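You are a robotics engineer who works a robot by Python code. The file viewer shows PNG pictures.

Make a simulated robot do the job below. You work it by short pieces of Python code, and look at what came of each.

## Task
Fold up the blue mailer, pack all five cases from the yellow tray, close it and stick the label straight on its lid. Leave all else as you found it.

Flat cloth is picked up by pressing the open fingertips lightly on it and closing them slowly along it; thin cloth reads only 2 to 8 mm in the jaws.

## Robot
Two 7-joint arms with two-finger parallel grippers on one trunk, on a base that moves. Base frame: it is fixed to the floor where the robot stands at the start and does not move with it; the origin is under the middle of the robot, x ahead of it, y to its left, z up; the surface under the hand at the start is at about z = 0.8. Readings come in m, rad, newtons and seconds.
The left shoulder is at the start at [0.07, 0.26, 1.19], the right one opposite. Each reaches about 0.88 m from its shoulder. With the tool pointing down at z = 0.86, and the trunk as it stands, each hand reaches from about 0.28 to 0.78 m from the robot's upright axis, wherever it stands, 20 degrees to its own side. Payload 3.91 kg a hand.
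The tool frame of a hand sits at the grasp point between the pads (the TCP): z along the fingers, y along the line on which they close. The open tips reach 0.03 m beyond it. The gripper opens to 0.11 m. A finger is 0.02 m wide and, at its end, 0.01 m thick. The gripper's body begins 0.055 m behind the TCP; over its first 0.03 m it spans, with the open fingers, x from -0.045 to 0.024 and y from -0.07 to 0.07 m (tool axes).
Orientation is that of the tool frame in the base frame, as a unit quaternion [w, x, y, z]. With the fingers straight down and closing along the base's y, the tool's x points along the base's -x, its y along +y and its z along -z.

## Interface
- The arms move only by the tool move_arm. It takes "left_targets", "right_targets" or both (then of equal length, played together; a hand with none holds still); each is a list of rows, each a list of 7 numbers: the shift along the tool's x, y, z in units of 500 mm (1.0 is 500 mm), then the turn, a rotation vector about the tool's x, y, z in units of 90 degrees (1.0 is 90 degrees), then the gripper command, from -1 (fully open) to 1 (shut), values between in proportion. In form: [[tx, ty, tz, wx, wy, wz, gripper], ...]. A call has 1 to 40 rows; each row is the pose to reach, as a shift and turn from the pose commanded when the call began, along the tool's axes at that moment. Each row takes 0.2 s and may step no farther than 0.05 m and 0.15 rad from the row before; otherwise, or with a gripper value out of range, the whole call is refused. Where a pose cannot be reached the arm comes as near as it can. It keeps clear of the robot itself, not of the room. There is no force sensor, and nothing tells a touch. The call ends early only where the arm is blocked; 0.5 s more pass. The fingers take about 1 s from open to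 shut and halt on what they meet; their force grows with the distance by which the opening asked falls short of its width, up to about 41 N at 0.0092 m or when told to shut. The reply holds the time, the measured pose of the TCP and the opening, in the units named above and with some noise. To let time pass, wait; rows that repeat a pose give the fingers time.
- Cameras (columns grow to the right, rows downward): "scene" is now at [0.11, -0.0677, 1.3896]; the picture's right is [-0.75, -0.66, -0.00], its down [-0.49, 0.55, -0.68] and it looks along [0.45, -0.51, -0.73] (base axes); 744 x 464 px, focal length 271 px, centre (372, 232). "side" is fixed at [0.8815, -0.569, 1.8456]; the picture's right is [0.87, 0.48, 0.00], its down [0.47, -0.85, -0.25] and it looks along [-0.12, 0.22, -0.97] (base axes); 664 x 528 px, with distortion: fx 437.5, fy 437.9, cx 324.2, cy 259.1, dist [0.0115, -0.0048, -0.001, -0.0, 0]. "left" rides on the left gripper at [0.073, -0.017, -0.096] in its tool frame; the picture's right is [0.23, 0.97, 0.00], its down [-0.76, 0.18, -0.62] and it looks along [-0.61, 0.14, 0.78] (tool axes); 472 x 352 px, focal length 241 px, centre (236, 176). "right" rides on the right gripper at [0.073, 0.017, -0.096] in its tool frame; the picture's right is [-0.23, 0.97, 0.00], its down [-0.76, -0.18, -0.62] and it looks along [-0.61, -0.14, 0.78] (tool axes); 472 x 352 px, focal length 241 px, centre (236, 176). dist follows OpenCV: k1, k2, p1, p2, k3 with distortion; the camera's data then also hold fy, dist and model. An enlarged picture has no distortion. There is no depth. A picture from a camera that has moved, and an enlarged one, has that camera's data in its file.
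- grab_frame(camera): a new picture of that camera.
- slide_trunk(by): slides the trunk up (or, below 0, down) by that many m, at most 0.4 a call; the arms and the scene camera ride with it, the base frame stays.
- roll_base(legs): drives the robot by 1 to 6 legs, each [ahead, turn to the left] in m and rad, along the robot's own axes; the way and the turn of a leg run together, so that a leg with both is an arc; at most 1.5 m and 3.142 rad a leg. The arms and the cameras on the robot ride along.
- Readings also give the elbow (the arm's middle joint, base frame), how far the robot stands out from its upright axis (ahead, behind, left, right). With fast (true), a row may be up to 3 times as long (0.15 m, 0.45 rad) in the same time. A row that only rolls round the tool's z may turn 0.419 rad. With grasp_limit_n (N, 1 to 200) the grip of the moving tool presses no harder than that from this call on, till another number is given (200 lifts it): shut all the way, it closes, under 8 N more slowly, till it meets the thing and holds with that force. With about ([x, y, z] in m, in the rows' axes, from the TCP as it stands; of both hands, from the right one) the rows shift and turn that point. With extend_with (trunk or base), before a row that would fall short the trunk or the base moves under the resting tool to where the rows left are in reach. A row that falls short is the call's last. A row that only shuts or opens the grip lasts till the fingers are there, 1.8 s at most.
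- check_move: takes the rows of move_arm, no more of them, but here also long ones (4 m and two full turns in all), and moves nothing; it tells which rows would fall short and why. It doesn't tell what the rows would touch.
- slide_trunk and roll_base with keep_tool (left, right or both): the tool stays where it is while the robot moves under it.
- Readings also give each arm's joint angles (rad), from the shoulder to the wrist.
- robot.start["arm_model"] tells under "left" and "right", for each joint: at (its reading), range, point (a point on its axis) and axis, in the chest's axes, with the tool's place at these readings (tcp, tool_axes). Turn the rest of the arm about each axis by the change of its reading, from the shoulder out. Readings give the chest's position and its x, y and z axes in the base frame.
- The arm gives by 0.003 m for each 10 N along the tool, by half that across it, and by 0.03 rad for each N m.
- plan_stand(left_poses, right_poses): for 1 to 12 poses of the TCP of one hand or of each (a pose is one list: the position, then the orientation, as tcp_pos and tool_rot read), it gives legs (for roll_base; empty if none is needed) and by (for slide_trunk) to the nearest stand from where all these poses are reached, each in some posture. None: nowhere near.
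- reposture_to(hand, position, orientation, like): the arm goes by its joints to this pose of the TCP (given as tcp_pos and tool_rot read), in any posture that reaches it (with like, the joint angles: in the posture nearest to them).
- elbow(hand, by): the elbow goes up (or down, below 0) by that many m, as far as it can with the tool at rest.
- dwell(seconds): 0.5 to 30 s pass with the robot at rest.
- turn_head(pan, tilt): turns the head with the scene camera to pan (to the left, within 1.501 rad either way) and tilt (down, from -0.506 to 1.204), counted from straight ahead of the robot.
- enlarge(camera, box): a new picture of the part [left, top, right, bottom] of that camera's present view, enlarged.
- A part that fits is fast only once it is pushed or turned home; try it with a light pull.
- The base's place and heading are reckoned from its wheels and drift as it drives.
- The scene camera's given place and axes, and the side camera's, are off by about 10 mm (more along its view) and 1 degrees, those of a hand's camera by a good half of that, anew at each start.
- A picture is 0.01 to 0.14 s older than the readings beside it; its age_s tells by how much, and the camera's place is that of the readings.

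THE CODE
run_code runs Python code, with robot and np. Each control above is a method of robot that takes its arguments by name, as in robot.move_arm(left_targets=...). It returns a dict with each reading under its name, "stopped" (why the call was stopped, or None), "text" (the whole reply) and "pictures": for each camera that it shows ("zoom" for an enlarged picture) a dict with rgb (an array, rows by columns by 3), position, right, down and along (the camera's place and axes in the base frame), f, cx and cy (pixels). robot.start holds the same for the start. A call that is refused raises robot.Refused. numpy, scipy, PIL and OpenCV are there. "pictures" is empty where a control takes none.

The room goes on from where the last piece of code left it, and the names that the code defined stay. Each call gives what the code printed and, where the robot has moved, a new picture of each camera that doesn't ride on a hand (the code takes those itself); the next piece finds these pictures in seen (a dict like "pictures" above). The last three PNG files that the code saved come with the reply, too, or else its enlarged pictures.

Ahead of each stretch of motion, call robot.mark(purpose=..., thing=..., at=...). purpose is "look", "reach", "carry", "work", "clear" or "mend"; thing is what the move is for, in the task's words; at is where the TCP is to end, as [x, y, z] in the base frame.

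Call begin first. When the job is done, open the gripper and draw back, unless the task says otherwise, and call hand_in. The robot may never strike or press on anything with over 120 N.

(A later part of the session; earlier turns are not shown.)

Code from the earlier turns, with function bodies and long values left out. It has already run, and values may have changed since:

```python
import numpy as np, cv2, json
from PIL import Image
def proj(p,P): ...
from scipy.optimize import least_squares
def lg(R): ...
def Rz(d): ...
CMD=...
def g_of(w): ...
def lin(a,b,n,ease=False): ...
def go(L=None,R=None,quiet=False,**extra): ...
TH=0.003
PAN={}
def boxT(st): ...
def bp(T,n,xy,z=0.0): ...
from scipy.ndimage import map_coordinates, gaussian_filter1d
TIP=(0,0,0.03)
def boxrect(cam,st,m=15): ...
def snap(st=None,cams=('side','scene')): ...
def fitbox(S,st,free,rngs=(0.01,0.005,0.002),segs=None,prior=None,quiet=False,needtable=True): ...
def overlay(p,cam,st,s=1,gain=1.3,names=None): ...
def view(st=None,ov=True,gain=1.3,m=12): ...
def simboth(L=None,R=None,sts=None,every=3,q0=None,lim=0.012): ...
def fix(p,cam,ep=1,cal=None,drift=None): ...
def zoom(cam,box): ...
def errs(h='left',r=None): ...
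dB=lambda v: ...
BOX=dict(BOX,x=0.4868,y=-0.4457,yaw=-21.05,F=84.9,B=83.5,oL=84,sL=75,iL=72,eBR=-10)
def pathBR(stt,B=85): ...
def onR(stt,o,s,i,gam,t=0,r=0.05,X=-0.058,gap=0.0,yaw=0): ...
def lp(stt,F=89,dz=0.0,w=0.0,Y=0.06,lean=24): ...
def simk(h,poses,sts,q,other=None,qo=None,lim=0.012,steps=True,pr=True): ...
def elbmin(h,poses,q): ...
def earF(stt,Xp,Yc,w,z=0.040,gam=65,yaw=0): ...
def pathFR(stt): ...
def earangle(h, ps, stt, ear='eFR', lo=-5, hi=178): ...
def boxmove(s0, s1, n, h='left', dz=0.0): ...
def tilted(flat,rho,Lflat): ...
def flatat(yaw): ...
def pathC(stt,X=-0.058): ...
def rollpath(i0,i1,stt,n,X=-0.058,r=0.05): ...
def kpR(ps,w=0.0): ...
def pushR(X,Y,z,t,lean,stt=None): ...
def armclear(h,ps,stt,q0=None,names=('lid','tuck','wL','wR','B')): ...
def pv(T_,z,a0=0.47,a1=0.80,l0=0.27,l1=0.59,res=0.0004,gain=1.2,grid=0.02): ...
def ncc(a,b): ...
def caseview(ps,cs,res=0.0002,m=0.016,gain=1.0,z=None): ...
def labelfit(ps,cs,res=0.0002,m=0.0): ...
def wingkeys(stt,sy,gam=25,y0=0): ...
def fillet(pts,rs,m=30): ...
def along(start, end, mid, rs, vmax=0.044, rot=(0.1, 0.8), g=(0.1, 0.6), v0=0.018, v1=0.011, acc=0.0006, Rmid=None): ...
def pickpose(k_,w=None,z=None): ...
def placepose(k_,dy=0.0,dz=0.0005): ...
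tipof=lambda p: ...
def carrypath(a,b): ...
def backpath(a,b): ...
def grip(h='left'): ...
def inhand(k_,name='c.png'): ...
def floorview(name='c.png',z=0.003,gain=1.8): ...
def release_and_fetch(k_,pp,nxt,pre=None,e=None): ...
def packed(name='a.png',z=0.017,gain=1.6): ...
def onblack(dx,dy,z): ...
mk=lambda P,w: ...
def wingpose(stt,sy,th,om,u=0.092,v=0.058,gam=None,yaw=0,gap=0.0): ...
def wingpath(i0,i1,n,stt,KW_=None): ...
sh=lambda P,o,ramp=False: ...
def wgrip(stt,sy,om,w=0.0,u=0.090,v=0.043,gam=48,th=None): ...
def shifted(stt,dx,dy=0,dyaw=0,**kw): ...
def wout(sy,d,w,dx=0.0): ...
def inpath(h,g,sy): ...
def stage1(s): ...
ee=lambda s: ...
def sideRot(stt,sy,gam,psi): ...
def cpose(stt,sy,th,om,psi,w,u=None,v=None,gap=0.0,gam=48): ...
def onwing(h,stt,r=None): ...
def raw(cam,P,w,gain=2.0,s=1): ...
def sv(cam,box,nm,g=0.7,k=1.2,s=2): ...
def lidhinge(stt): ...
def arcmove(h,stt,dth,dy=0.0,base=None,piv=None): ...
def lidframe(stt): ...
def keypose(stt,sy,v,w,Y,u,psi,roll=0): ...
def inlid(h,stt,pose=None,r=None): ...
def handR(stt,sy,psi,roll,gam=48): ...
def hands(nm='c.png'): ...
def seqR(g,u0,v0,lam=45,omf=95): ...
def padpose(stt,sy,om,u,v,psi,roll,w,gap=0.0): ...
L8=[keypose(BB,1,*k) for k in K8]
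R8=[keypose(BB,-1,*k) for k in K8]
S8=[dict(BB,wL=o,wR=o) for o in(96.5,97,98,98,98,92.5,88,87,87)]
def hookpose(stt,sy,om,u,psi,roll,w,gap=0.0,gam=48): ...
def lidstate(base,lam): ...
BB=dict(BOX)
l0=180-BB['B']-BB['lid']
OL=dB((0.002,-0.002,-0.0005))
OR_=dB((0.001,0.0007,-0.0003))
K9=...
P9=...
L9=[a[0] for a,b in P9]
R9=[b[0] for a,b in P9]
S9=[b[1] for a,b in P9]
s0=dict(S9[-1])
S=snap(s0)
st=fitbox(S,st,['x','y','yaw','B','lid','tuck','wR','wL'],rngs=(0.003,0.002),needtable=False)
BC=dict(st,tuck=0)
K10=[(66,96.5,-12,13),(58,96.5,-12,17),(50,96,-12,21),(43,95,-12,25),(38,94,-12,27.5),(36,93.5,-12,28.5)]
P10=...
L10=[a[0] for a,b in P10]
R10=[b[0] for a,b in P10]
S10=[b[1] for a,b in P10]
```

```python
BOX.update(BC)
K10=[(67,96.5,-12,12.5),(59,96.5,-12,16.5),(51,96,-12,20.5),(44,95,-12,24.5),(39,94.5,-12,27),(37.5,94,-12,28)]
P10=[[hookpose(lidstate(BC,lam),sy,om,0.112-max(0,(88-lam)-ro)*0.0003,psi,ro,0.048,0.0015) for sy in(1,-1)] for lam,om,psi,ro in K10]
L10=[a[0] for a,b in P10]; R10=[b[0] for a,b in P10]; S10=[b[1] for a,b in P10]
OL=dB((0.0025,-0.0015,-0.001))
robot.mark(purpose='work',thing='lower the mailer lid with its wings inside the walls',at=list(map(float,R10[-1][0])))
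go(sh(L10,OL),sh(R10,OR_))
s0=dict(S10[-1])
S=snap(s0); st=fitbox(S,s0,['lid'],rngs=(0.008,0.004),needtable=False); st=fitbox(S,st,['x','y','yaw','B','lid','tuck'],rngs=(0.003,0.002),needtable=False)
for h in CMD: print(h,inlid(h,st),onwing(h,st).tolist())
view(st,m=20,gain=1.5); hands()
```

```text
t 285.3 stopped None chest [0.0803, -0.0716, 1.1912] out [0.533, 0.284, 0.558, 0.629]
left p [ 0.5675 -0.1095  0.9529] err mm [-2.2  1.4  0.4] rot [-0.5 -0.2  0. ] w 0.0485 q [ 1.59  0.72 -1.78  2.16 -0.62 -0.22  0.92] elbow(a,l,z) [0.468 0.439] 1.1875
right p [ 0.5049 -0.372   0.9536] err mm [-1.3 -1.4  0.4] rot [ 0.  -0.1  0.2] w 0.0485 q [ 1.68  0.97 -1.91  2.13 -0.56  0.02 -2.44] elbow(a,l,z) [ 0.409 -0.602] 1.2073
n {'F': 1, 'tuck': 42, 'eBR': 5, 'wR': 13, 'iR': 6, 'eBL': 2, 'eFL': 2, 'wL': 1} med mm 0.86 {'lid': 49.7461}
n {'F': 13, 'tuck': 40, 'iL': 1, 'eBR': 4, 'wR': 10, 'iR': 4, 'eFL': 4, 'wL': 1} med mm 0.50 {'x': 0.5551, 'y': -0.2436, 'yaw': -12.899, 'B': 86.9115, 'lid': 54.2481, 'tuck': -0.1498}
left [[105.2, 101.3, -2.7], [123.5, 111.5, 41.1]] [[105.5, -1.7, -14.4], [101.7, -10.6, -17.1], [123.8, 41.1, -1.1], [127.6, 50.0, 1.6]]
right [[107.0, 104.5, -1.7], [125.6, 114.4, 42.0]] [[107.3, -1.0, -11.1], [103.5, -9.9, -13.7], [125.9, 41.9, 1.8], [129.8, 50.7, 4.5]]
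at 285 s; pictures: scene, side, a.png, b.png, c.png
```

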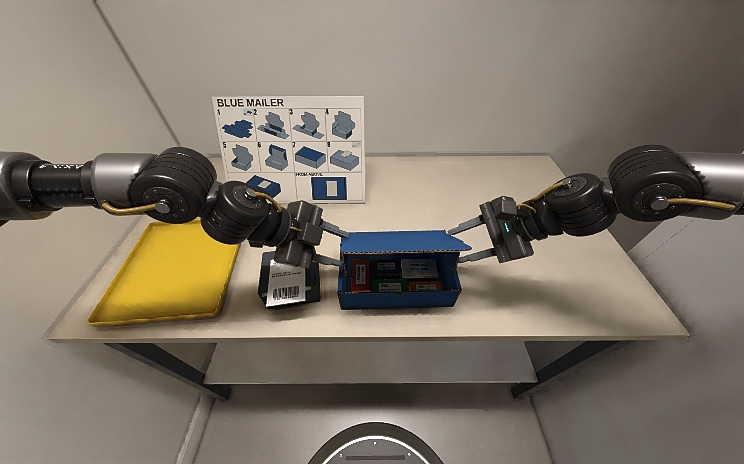

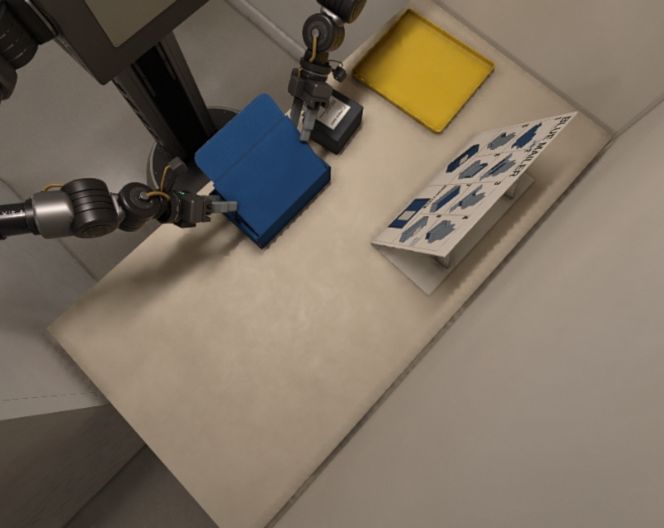

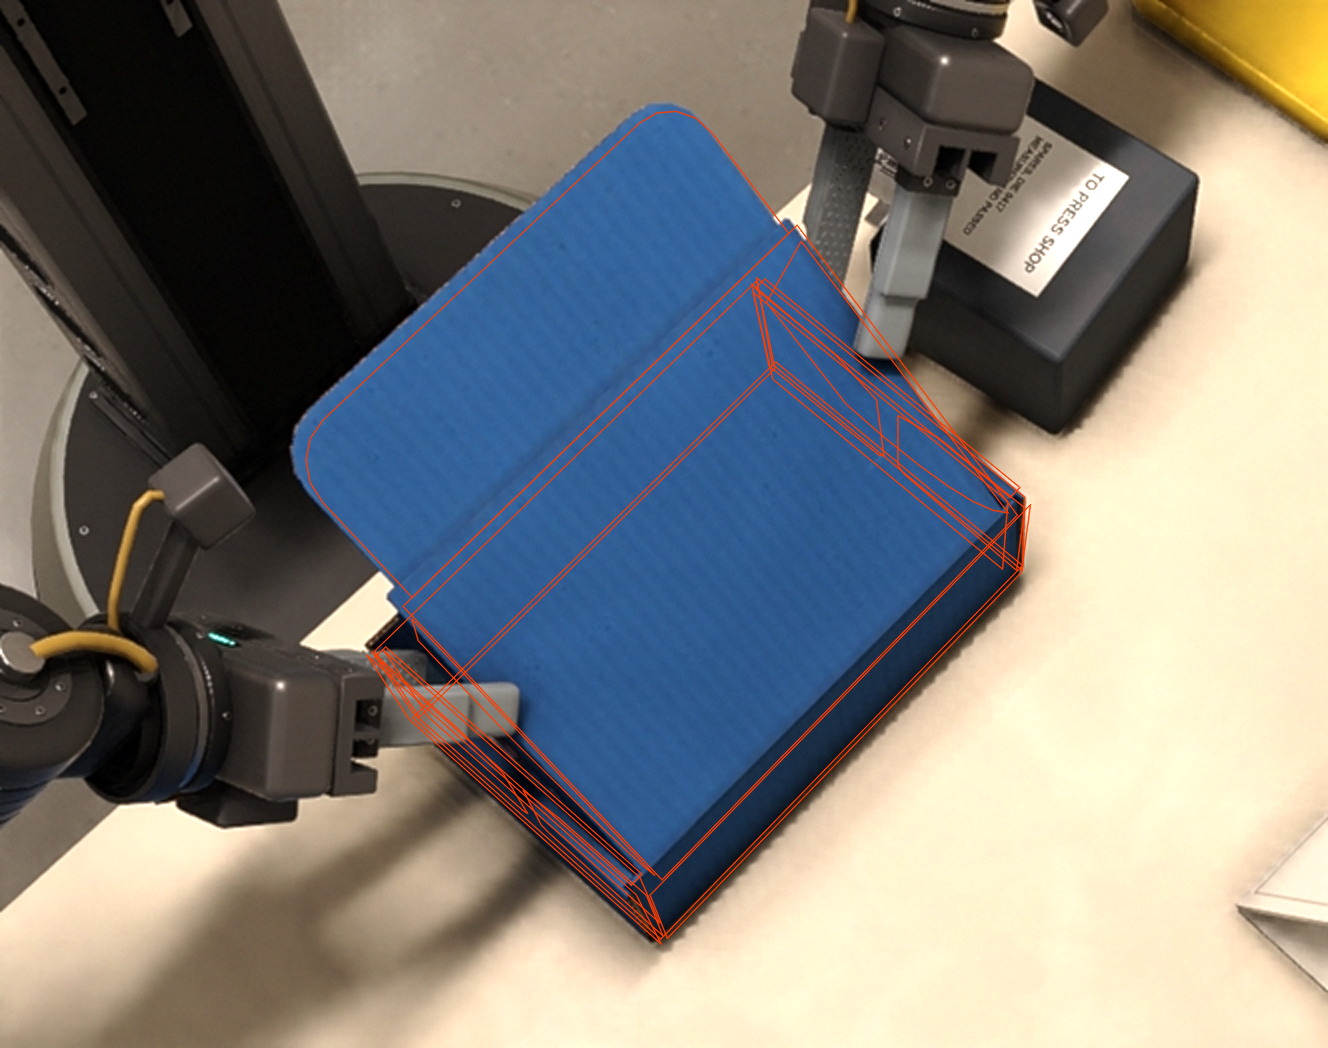

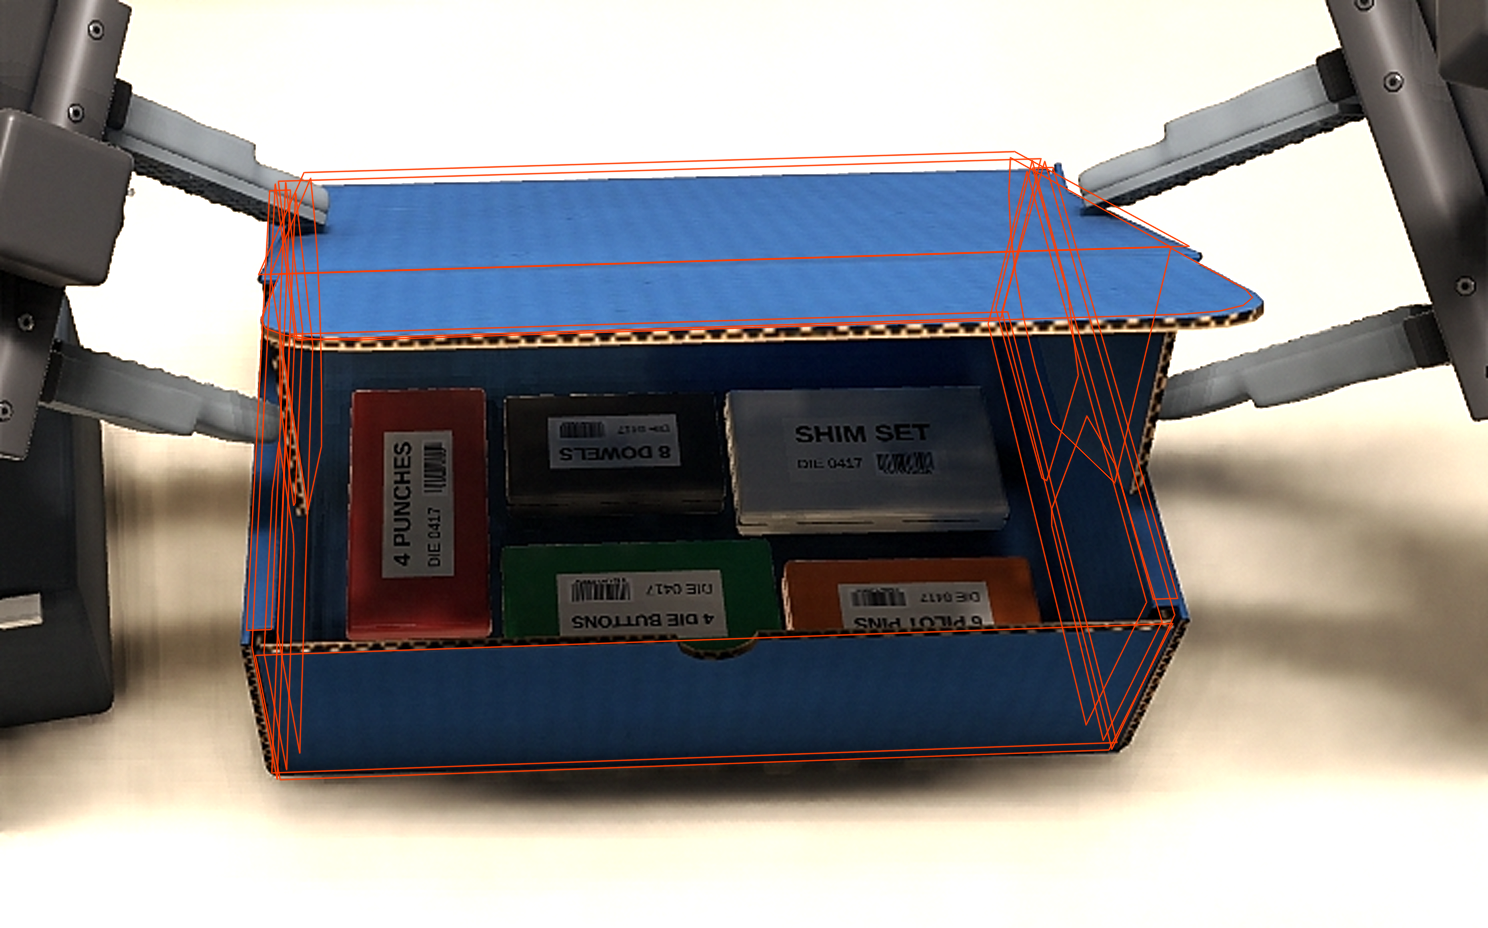

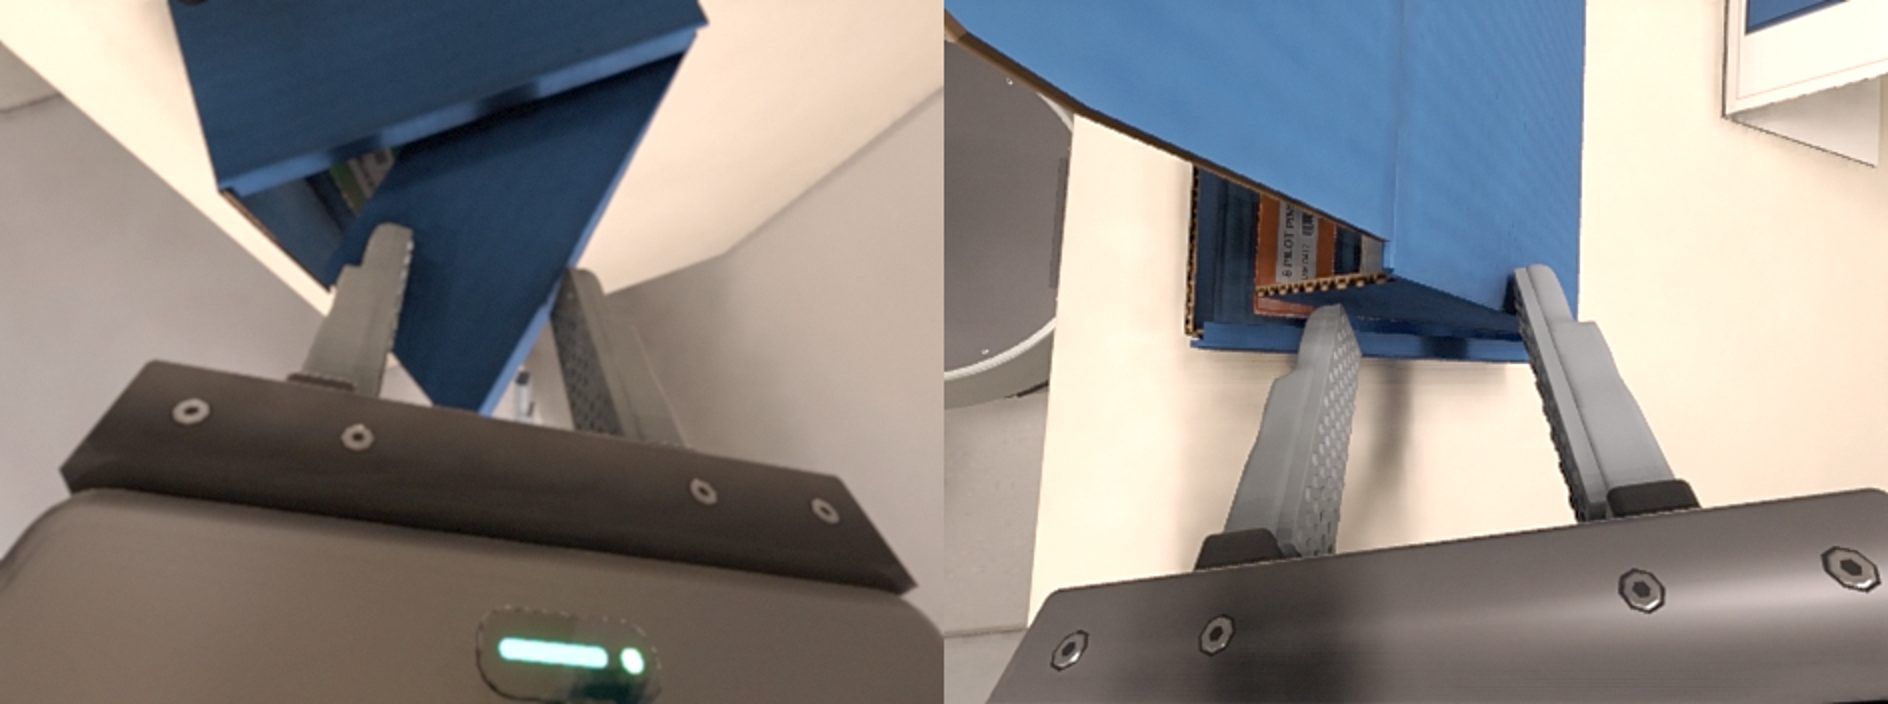

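```python
from matplotlib.path import Path as _P
```

```text
Traceback (most recent call last):
  File "code209", line 1, in <module>
    from matplotlib.path import Path as _P
ModuleNotFoundError: No module named 'matplotlib'
at 285 s; pictures: none, as the robot has not moved
```

```python
def boxmask(p,stt,names=None):
    T=boxT(stt); H,W=p['rgb'].shape[:2]; m=np.zeros((H,W),np.uint8)
    for n in names or PAN:
        P=PAN[n]['poly']; Wd=np.vstack([bp(T,n,P,TH/2),bp(T,n,P,-TH/2)])
        if ((Wd-p['position'])@p['along']<0.01).any(): continue
        uv=proj(p,Wd); cv2.fillConvexPoly(m,np.round(cv2.convexHull(uv.astype(np.float32))*16).astype(np.int32),255,cv2.LINE_8,4)
    return m>0
SILN=['base','F','B','lid','tuck','oL','oR','sL','sR']
def siledges(tl,cam,stt,rg,step=0.008):
    T=boxT(stt); out=[]
    for k,p0 in enumerate(tl):
        p=fix(p0,cam); M=boxmask(p,stt); H,W=M.shape; im=p0['rgb']
        for n in SILN:
            P=PAN[n]['poly']; side=np.sign((p['position']-bp(T,n,P[0])[0])@T[n][0][:,2])*TH/2; cen=P.mean(0)
            if abs((p['position']-bp(T,n,cen)[0])@T[n][0][:,2])<0.08*np.linalg.norm(p['position']-bp(T,n,cen)[0]): continue
            for a,b in zip(P,np.roll(P,-1,0)):
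                L=np.linalg.norm(b-a)
                if L<0.008: continue
                d=(b-a)/L; no=np.array([d[1],-d[0]]); no*=np.sign(no@(a-cen))
                for s in np.linspace(0.004,L-0.004,max(1,int(L/step))):
                    x=a+d*s; Q=bp(T,n,np.array([x,x+d*0.002,x+no*0.002]),side)
                    if (Q[0]-p['position'])@p['along']<0.02: continue
                    uv=proj(p,Q)
                    if min(uv[0,0],uv[0,1],W-uv[0,0],H-uv[0,1])<12: continue
                    tg=uv[1]-uv[0]; sc=p['f']/((Q[0]-p['position'])@p['along']); tg/=np.linalg.norm(tg); nr=np.array([tg[1],-tg[0]])
                    if nr@(uv[2]-uv[0])<0: nr=-nr
                    o=np.round(uv[0]+nr*0.0042*sc).astype(int)
                    if not(0<=o[0]<W and 0<=o[1]<H) or M[o[1],o[0]]: continue
                    Rg=max(4,rg*sc); ts=np.arange(-Rg-6,Rg+6,0.5); G=uv[0]+ts[:,None]*nr
                    col=np.mean([np.stack([map_coordinates(im[...,c],[G[:,1]+j*tg[1],G[:,0]+j*tg[0]],order=1,output=float,cval=np.nan) for c in range(3)],1) for j in(-1.5,0,1.5)],0)
                    if np.isnan(col).any(): continue
                    bl=col[:,2]-col[:,0]; g=-gaussian_filter1d(bl,1.5,order=1)
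                    cand=[i for i in range(11,len(ts)-11) if g[i]>=g[i-1] and g[i]>g[i+1] and g[i]>1.5 and col[i-8,2]>1.4*col[i-8,0] and col[i-8,2]>18 and bl[i+10]<6]
                    if not cand: continue
                    i=min(cand,key=lambda i:abs(ts[i])); dd=0.5*(g[i-1]-g[i+1])/(g[i-1]-2*g[i]+g[i+1])
                    out.append((p,n,x,side,uv[0]+(ts[i]+0.5*dd)*nr,nr,sc,cam))
    return out
def fit2(S,stt,free,rngs=(0.008,0.004,0.002),quiet=False,sig={}):
    stt=dict(stt); st0=dict(stt)
    for rg in rngs:
        E=[e for c in S for e in siledges(S[c],c,stt,rg)]
        def res(x):
            s=dict(stt,**dict(zip(free,x))); T=boxT(s)
            return np.r_[[((proj(p,bp(T,n,X,sd))[0]-uv)@nr)/sc/max(0.0005,rg/6) for p,n,X,sd,uv,nr,sc,c in E],[(s[k]-st0.get(k,0))/sig.get(k,0.05 if k in 'xyz' else 30) for k in free]]
        x=least_squares(res,[stt.get(k,0) for k in free],loss='soft_l1',x_scale='jac',max_nfev=15).x; stt.update({k:float(v) for k,v in zip(free,x)})
    if not quiet:
        rr=res(x)[:len(E)]*max(0.0005,rg/6); cnt={}
        for e,r_ in zip(E,rr): cnt.setdefault(e[7][:2]+':'+e[1],[]).append(r_)
        print({k:(len(v),round(float(np.median(v))*1e3,1)) for k,v in cnt.items()},'med mm %.2f'%(np.median(np.abs(rr))*1e3),{k:round(stt[k],4) for k in free})
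    return stt
s1=dict(S10[-1],x=0.556,y=-0.245,B=91,lid=50)
sa=fit2(S,s1,['x','y','yaw','B','lid','tuck'])
sb=fit2(S,sa,['x','y','z','yaw','pitch','B','lid','tuck'])
st=sb
def view2(stt,m=20,gain=1.5,names=('base','F','B','lid','tuck','oL','oR','wL','wR')):
    for cam,nm in(('side','a.png'),('scene','b.png')):
        b=boxrect(cam,stt,m); W,H=(664,528) if cam=='side' else (744,464); b=[max(0,b[0]),max(0,b[1]),min(W,b[2]),min(H,b[3])]
        Image.fromarray(overlay(zoom(cam,b),cam,stt,2,gain,list(names))).save(nm)
view2(st)
```

```text
{'si:lid': (22, 0.7), 'si:tuck': (72, -0.4), 'si:base': (56, -1.4), 'si:F': (2, 0.6), 'si:B': (69, 0.3), 'si:oR': (32, -1.0), 'si:oL': (24, 0.3), 'si:sL': (8, 0.5), 'sc:F': (118, 0.7), 'sc:B': (112, -1.7), 'sc:lid': (166, 0.7), 'sc:tuck': (50, -0.3), 'sc:oL': (30, -0.0), 'sc:oR': (32, -0.1), 'sc:sL': (56, -1.1), 'sc:sR': (24, -1.1), 'sc:base': (64, -1.1)} med mm 0.88 {'x': 0.5538, 'y': -0.2442, 'yaw': -13.2886, 'B': 90.3339, 'lid': 49.691, 'tuck': 0.1293}
{'si:lid': (22, 0.7), 'si:tuck': (72, -0.0), 'si:base': (56, -1.5), 'si:F': (2, 0.5), 'si:B': (69, 0.3), 'si:oR': (32, -0.9), 'si:oL': (24, 0.3), 'si:sL': (8, 0.7), 'sc:F': (118, 0.6), 'sc:B': (110, -0.6), 'sc:lid': (158, 1.9), 'sc:tuck': (48, -0.3), 'sc:oL': (35, -0.0), 'sc:oR': (32, 0.0), 'sc:sL': (52, -1.2), 'sc:sR': (24, -1.0), 'sc:base': (64, -1.3)} med mm 0.66 {'x': 0.5541, 'y': -0.2443, 'z': 0.8023, 'yaw': -13.3607, 'pitch': -0.4884, 'B': 89.8143, 'lid': 50.2408, 'tuck': -0.9087}
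at 285 s; pictures: a.png, b.png
```

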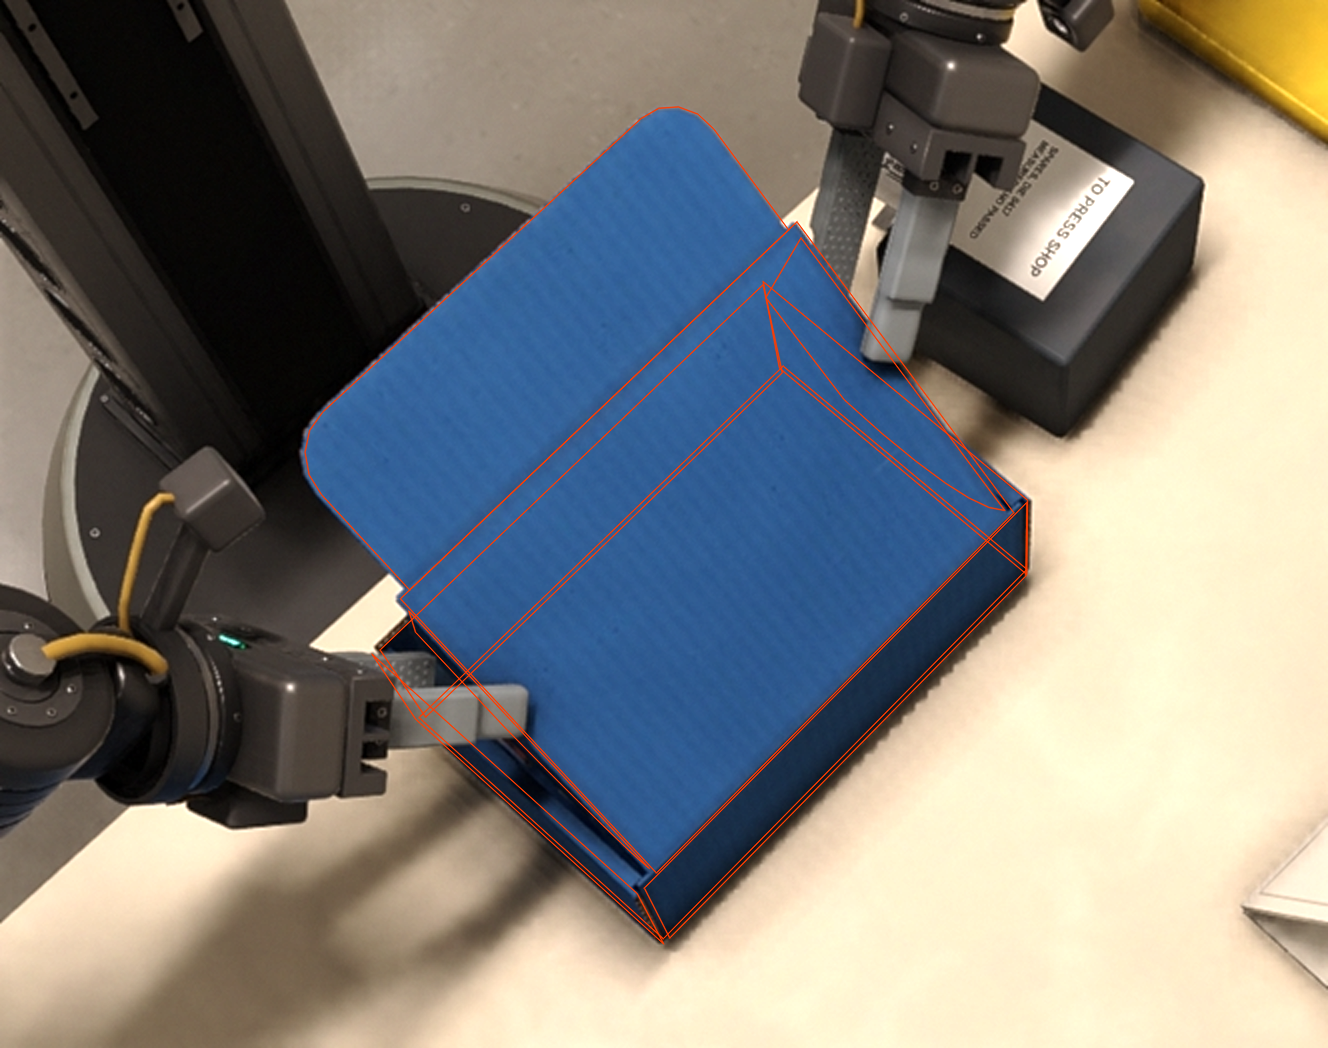

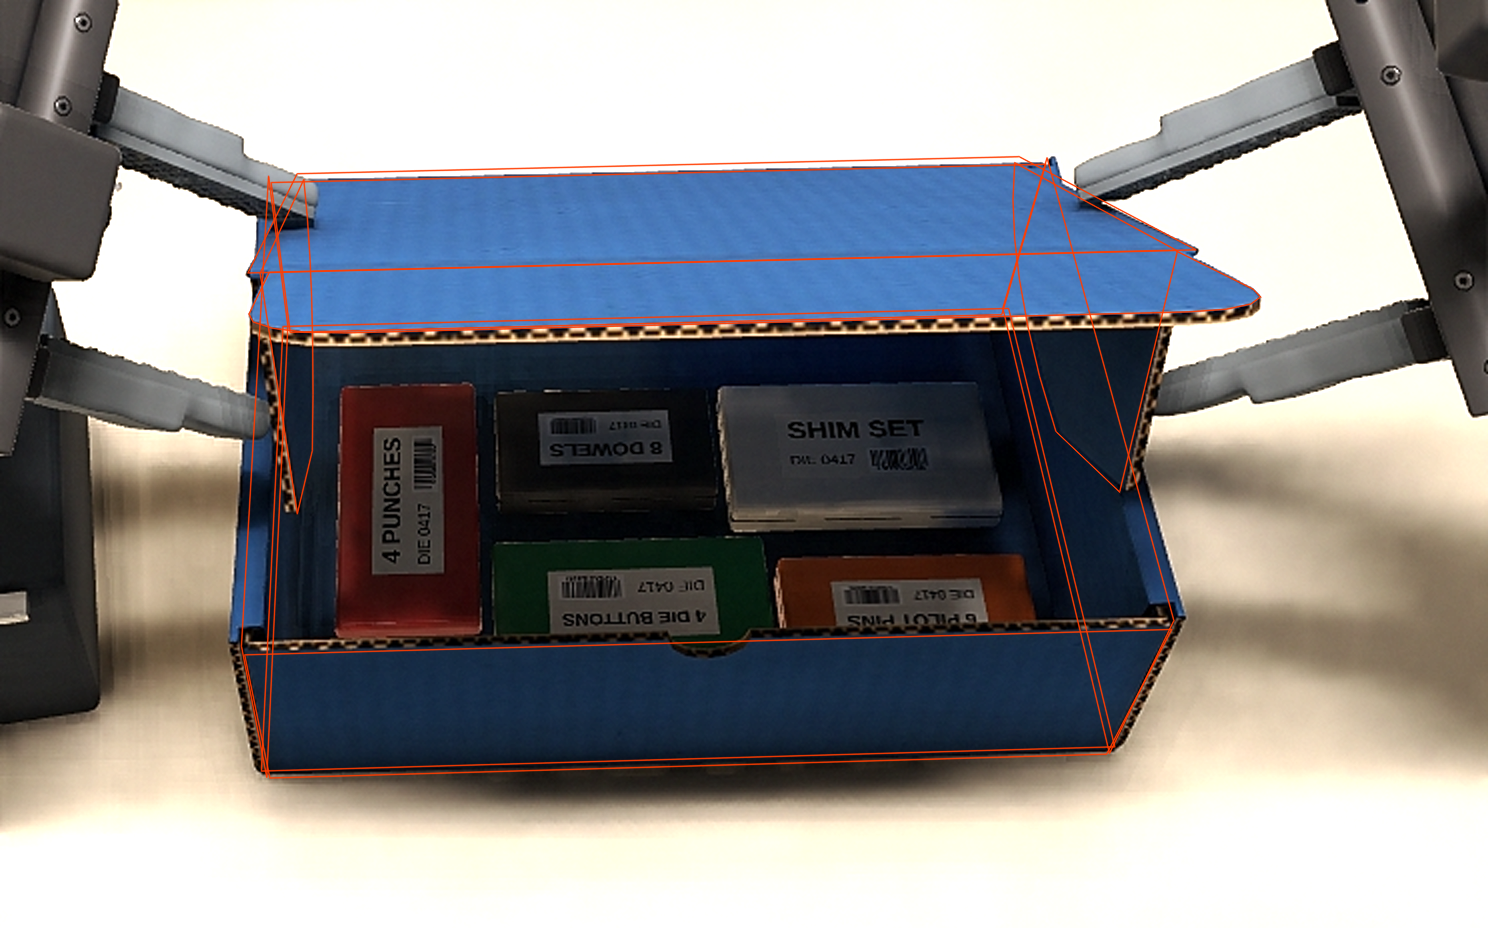

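```python
BOX.update(dict(sa,tuck=0,wL=92,wR=93)); BD=dict(BOX)
def tgrip(stt,sy,tau,t=0.052,Y=0.090,g=0,w=0.0,flip=False):
    s2=dict(stt,tuck=tau); T=boxT(s2); P=bp(T,'tuck',(0.3188+t,sy*Y))[0]; Rw=T['tuck'][0]; g=np.radians(g)
    z=-(np.sin(g)*Rw[:,0]+np.cos(g)*sy*Rw[:,1]); x=np.cos(g)*Rw[:,0]-np.sin(g)*sy*Rw[:,1]
    if flip: x=-x
    R=np.c_[x,np.cross(z,x),z]; return [P-R@TIP,R,g_of(w)],s2
for h,sy in(('right',-1),('left',1)):
  for flip in(False,True):
    a,_=tgrip(BD,sy,0,w=0.03,flip=flip); a0=[a[0]-a[1][:,2]*0.04,a[1],a[2]]
    c=CMD[h]; 
    if (flip and h=='right') or (not flip and h=='left'):
        m=[c[0]-c[1][:,2]*0.04,c[1]@Rz(-100*sy*-1 if False else 0),c[2]]
    P=lin(c,a0,20)+[a]; Sx=[BD]*21
    for tau in np.linspace(0,98,8)[1:]:
        p,s2=tgrip(BD,sy,tau,flip=flip); P.append(p); Sx.append(s2)
    print(h,'flip',flip,'turn',np.degrees(np.linalg.norm(lg(c[1].T@a[1]))))
    simboth(*((None,P) if h=='right' else (P,None)),Sx,every=7,lim=0.006)
```

```text
right flip False turn 51.751078461916244
0  hh 0.200  r q[ 1.7  1.  -1.9  2.1 -0.5  0.  -2.5] WALL -0.688 {'f+:lid': 1.2, 'f+:wR': 2.7, 'f-:wR': -0.9}
7  hh 0.215  r q[ 1.5  1.1 -1.9  2.1 -0.3  0.3 -2.7] WALL -0.719 {}
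14  hh 0.236  r q[ 1.4  1.2 -1.9  2.1 -0.   0.6 -2.8] WALL -0.730 {}
21 IK! hh 0.217  r q[ 1.7  1.  -2.5  2.   0.6  0.7 -2.9] WALL -0.684 {'f+:tuck': -1.5, 'f-:tuck': -1.5}
22 IK! hh 0.216  r q[ 1.5  0.8 -2.5  1.7  1.   0.9 -2.9] WALL -0.658 {'f+:tuck': -1.5, 'f-:tuck': -1.5}
23 IK! hh 0.213  r q[ 1.4  0.7 -2.5  1.4  1.3  1.  -2.9] {'f+:tuck': -1.5, 'f-:tuck': -1.5}
24 IK! hh 0.210  r q[ 1.4  0.7 -2.5  1.3  1.3  1.1 -2.9] {'f+:tuck': -1.5, 'f-:tuck': -1.5}
25 IK! hh 0.207  r q[ 1.5  0.7 -2.5  1.2  1.3  1.1 -2.9] {'f+:tuck': -1.5, 'f-:tuck': -1.5}
26 IK! hh 0.205  r q[ 1.5  0.6 -2.5  1.1  1.3  1.1 -2.9] {'f+:tuck': -1.5, 'f-:tuck': -1.5}
27 IK! hh 0.202  r q[ 1.5  0.5 -2.5  1.   1.3  1.1 -2.9] {'f+:tuck': -1.5, 'f-:tuck': -1.5, 'f-:wR': 4.5}
right flip True turn 164.805591316875
0  hh 0.203  r q[ 1.7  1.  -1.9  2.1 -0.6  0.1 -2.3] WALL -0.680 {'f+:lid': -1.3, 'f+:wR': -1.3, 'f-:wR': -1.5}
7  hh 0.222  r q[ 1.6  1.  -1.8  1.9 -0.6  0.7 -1.5] WALL -0.681 {'f+:wR': 3.9}
14  hh 0.239  r q[ 1.3  1.1 -1.6  1.9 -0.4  0.9 -0.6] WALL -0.708 {}
21  hh 0.217  r q[ 1.   1.1 -1.5  2.1 -0.1  0.7 -0. ] WALL -0.719 {'f+:tuck': -1.5, 'f-:tuck': -1.5}
27  hh 0.202  r q[ 1.   1.  -1.6  1.9  0.   0.7 -1.6] WALL -0.699 {'f+:tuck': -1.5, 'f+:wR': 4.5, 'f-:tuck': -1.5}
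left flip False turn 164.8955828293876
0  hh 0.203  l q[ 1.6  0.7 -1.8  2.1 -0.6 -0.1  1.1] {'f+:lid': -1.2, 'f+:wL': -0.5, 'f-:wL': -1.5}
7  hh 0.222  l q[ 1.5  0.8 -1.7  2.  -0.6  0.4  1.8] {'f+:wL': 3.3}
14  hh 0.234  l q[ 1.2  0.9 -1.5  2.  -0.4  0.6  2.7] {}
18 IK! hh 0.241  l q[ 0.4  0.4 -0.1  2.  -1.4  0.4  3. ] ARMLOW 0.804 {}
19 IK! hh 0.243  l q[ 0.3  0.4 -0.   2.  -1.4  0.4  3. ] ARMLOW 0.790 {}
20 IK! hh 0.204  l q[ 0.4  0.3 -0.1  2.  -1.4  0.3  3. ] ARMLOW 0.779 {}
21  hh 0.211  l q[ 0.3  0.3 -0.   2.1 -1.4  0.2  2.9] ARMLOW 0.780 {'f+:tuck': -1.5, 'f-:tuck': -1.5}
27  hh 0.202  l q[ 0.3  0.3 -0.2  1.9 -1.3  0.3  1.2] ENV 0.005 ARMLOW 0.778 {'f+:tuck': -1.5, 'f+:wL': 4.5, 'f-:tuck': -1.5}
left flip True turn 51.65248572743886
0  hh 0.200  l q[ 1.6  0.7 -1.8  2.2 -0.6 -0.2  0.9] {'f+:lid': 1.8, 'f+:wL': 3.1, 'f-:wL': -1.5}
7  hh 0.214  l q[ 1.4  0.9 -1.7  2.2 -0.3 -0.   0.6] ENV 0.051 {}
14  hh 0.236  l q[ 1.3  1.  -1.7  2.2 -0.1  0.2  0.3] ENV 0.044 LWALL 0.592 {}
21  hh 0.211  l q[ 1.2  0.9 -1.7  2.2  0.1  0.3 -0. ] ENV 0.050 {'f+:tuck': -1.5, 'f-:tuck': -1.5}
27  hh 0.202  l q[ 1.1  0.8 -1.8  2.   0.2  0.4 -1.6] ENV 0.012 {'f+:tuck': -1.5, 'f-:tuck': -1.5, 'f-:wL': 4.5}
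at 285 s; pictures: none, as the robot has not moved
```

```python
TG_=dict(t=0.047,Y=0.093,g=-9,flip=True)
a,_=tgrip(BD,1,0,w=0.03,**TG_); a0=[a[0]-a[1][:,2]*0.030,a[1],a[2]]
H,eu,ey,ev=lidframe(BD); c=CMD['left']; t0=tipof(c)
print(np.round(np.array([eu,ey,ev])@(t0-H),4),np.round(np.array([eu,ey,ev])@(tipof(a0)-H),4))
m1=t0+ey*0.034+eu*0.008-ev*0.004
Lp=along(c,sh([a0],OL)[0],[m1],[0.03],vmax=0.03,v0=0.012,v1=0.010,rot=(0.12,1.0),g=(0.4,0.9))
print(len(Lp))
qa=simboth(sh(Lp,-OL),None,[BD],every=1,lim=0.012)
P=[a];Sx=[BD]
for tau in np.linspace(0,92,7)[1:]:
    p,s2=tgrip(BD,1,tau,**TG_); P.append(p); Sx.append(s2)
simboth(P,None,Sx,every=1,lim=0.012,q0=qa);
```

```text
[0.101  0.1138 0.0184] [ 0.202   0.1228 -0.    ]
9
0  hh 0.216  l q[ 1.6  0.8 -1.8  2.2 -0.6 -0.2  0.9] ENV 0.053 {'f+:lid': 5.5, 'f+:wL': 6.5}
1  hh 0.229  l q[ 1.5  0.9 -1.8  2.2 -0.5 -0.1  0.7] ENV 0.053 {}
2  hh 0.234  l q[ 1.5  0.9 -1.7  2.2 -0.4 -0.   0.6] ENV 0.055 {}
3  hh 0.236  l q[ 1.4  1.  -1.7  2.2 -0.3  0.1  0.5] ENV 0.047 LWALL 0.586 {}
4  hh 0.238  l q[ 1.3  1.  -1.7  2.1 -0.2  0.2  0.4] ENV 0.038 LWALL 0.589 {}
5  hh 0.239  l q[ 1.3  1.  -1.7  2.1 -0.1  0.3  0.4] ENV 0.032 LWALL 0.590 {}
6  hh 0.239  l q[ 1.2  1.  -1.7  2.1 -0.   0.4  0.3] ENV 0.028 LWALL 0.587 {}
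7  hh 0.240  l q[ 1.2  0.9 -1.7  2.   0.1  0.6  0.3] ENV 0.025 LWALL 0.581 {}
8  hh 0.237  l q[ 1.1  0.9 -1.7  2.   0.1  0.6  0.2] ENV 0.023 {}
0  hh 0.208  l q[ 1.1  0.9 -1.7  2.   0.1  0.6  0.2] ENV 0.027 {}
1  hh 0.214  l q[ 1.2  0.9 -1.7  2.   0.1  0.6 -0. ] ENV 0.039 {'f+:tuck': -1.5, 'f-:tuck': -1.5}
2  hh 0.214  l q[ 1.2  0.9 -1.8  2.   0.1  0.6 -0.3] ENV 0.051 {'f+:tuck': -1.5, 'f-:tuck': -1.5}
3  hh 0.212  l q[ 1.2  0.8 -1.8  2.   0.1  0.5 -0.6] ENV 0.045 {'f+:tuck': -1.5, 'f-:tuck': -1.5}
4  hh 0.209  l q[ 1.2  0.8 -1.8  2.   0.1  0.5 -0.9] ENV 0.034 {'f+:tuck': -1.5, 'f-:tuck': -1.5}
5  hh 0.206  l q[ 1.3  0.8 -1.9  2.   0.1  0.5 -1.1] ENV 0.028 {'f+:tuck': -1.5, 'f-:tuck': -1.5}
6  hh 0.204  l q[ 1.3  0.8 -1.9  2.   0.1  0.5 -1.4] ENV 0.027 {'f+:tuck': -1.5, 'f-:tuck': -1.5, 'f-:wL': 6.6}
at 285 s; pictures: none, as the robot has not moved
```

```python
robot.mark(purpose='reach',thing='tuck flap of the mailer lid',at=list(map(float,a[0])))
go(Lp,None)
S=snap(BD); st=fit2(S,BD,['x','y','yaw','B','lid','tuck'])
for h in CMD: print(h,inlid(h,st),errs(h))
view2(st); hands()
```

```text
t 287.5 stopped None chest [0.0818, -0.0722, 1.1853] out [0.533, 0.284, 0.615, 0.629]
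left p [ 0.5209 -0.0801  1.0078] err mm [-1.5  1.6  2. ] rot [-0.6 -0.1 -0.1] w 0.0297 q [ 1.16  0.93 -1.7   2.    0.15  0.65  0.25] elbow(a,l,z) [0.393 0.497] 1.0821
right p [ 0.5049 -0.3721  0.9537] err mm [-1.3 -1.5  0.5] rot [ 0.  -0.2  0.1] w 0.0488 q [ 1.71  0.96 -1.94  2.14 -0.55  0.02 -2.42] elbow(a,l,z) [ 0.408 -0.605] 1.2118
{'si:lid': (29, 0.6), 'si:tuck': (72, -0.2), 'si:base': (70, -1.3), 'si:F': (3, 1.6), 'si:B': (69, 0.5), 'si:oR': (32, -0.6), 'si:oL': (25, 0.3), 'si:sL': (9, 0.1), 'sc:F': (119, 0.8), 'sc:B': (60, -2.1), 'sc:lid': (131, 0.5), 'sc:tuck': (52, -0.2), 'sc:oL': (40, -0.1), 'sc:oR': (33, 0.2), 'sc:sL': (42, -1.4), 'sc:sR': (23, -0.8), 'sc:base': (64, -1.2)} med mm 0.72 {'x': 0.5534, 'y': -0.244, 'yaw': -13.6837, 'B': 90.7199, 'lid': 48.4876, 'tuck': 0.2371}
left [[212.4, 123.7, -13.2], [211.9, 123.4, 16.5]] [287.5   -1.77   1.19   2.01  -0.57  -0.2   -0.14]
right [[100.7, 103.8, -3.6], [117.8, 114.2, 40.9]] [287.5   -0.92  -1.73   0.48   0.06  -0.22   0.11]
at 288 s; pictures: scene, side, a.png, b.png, c.png
```

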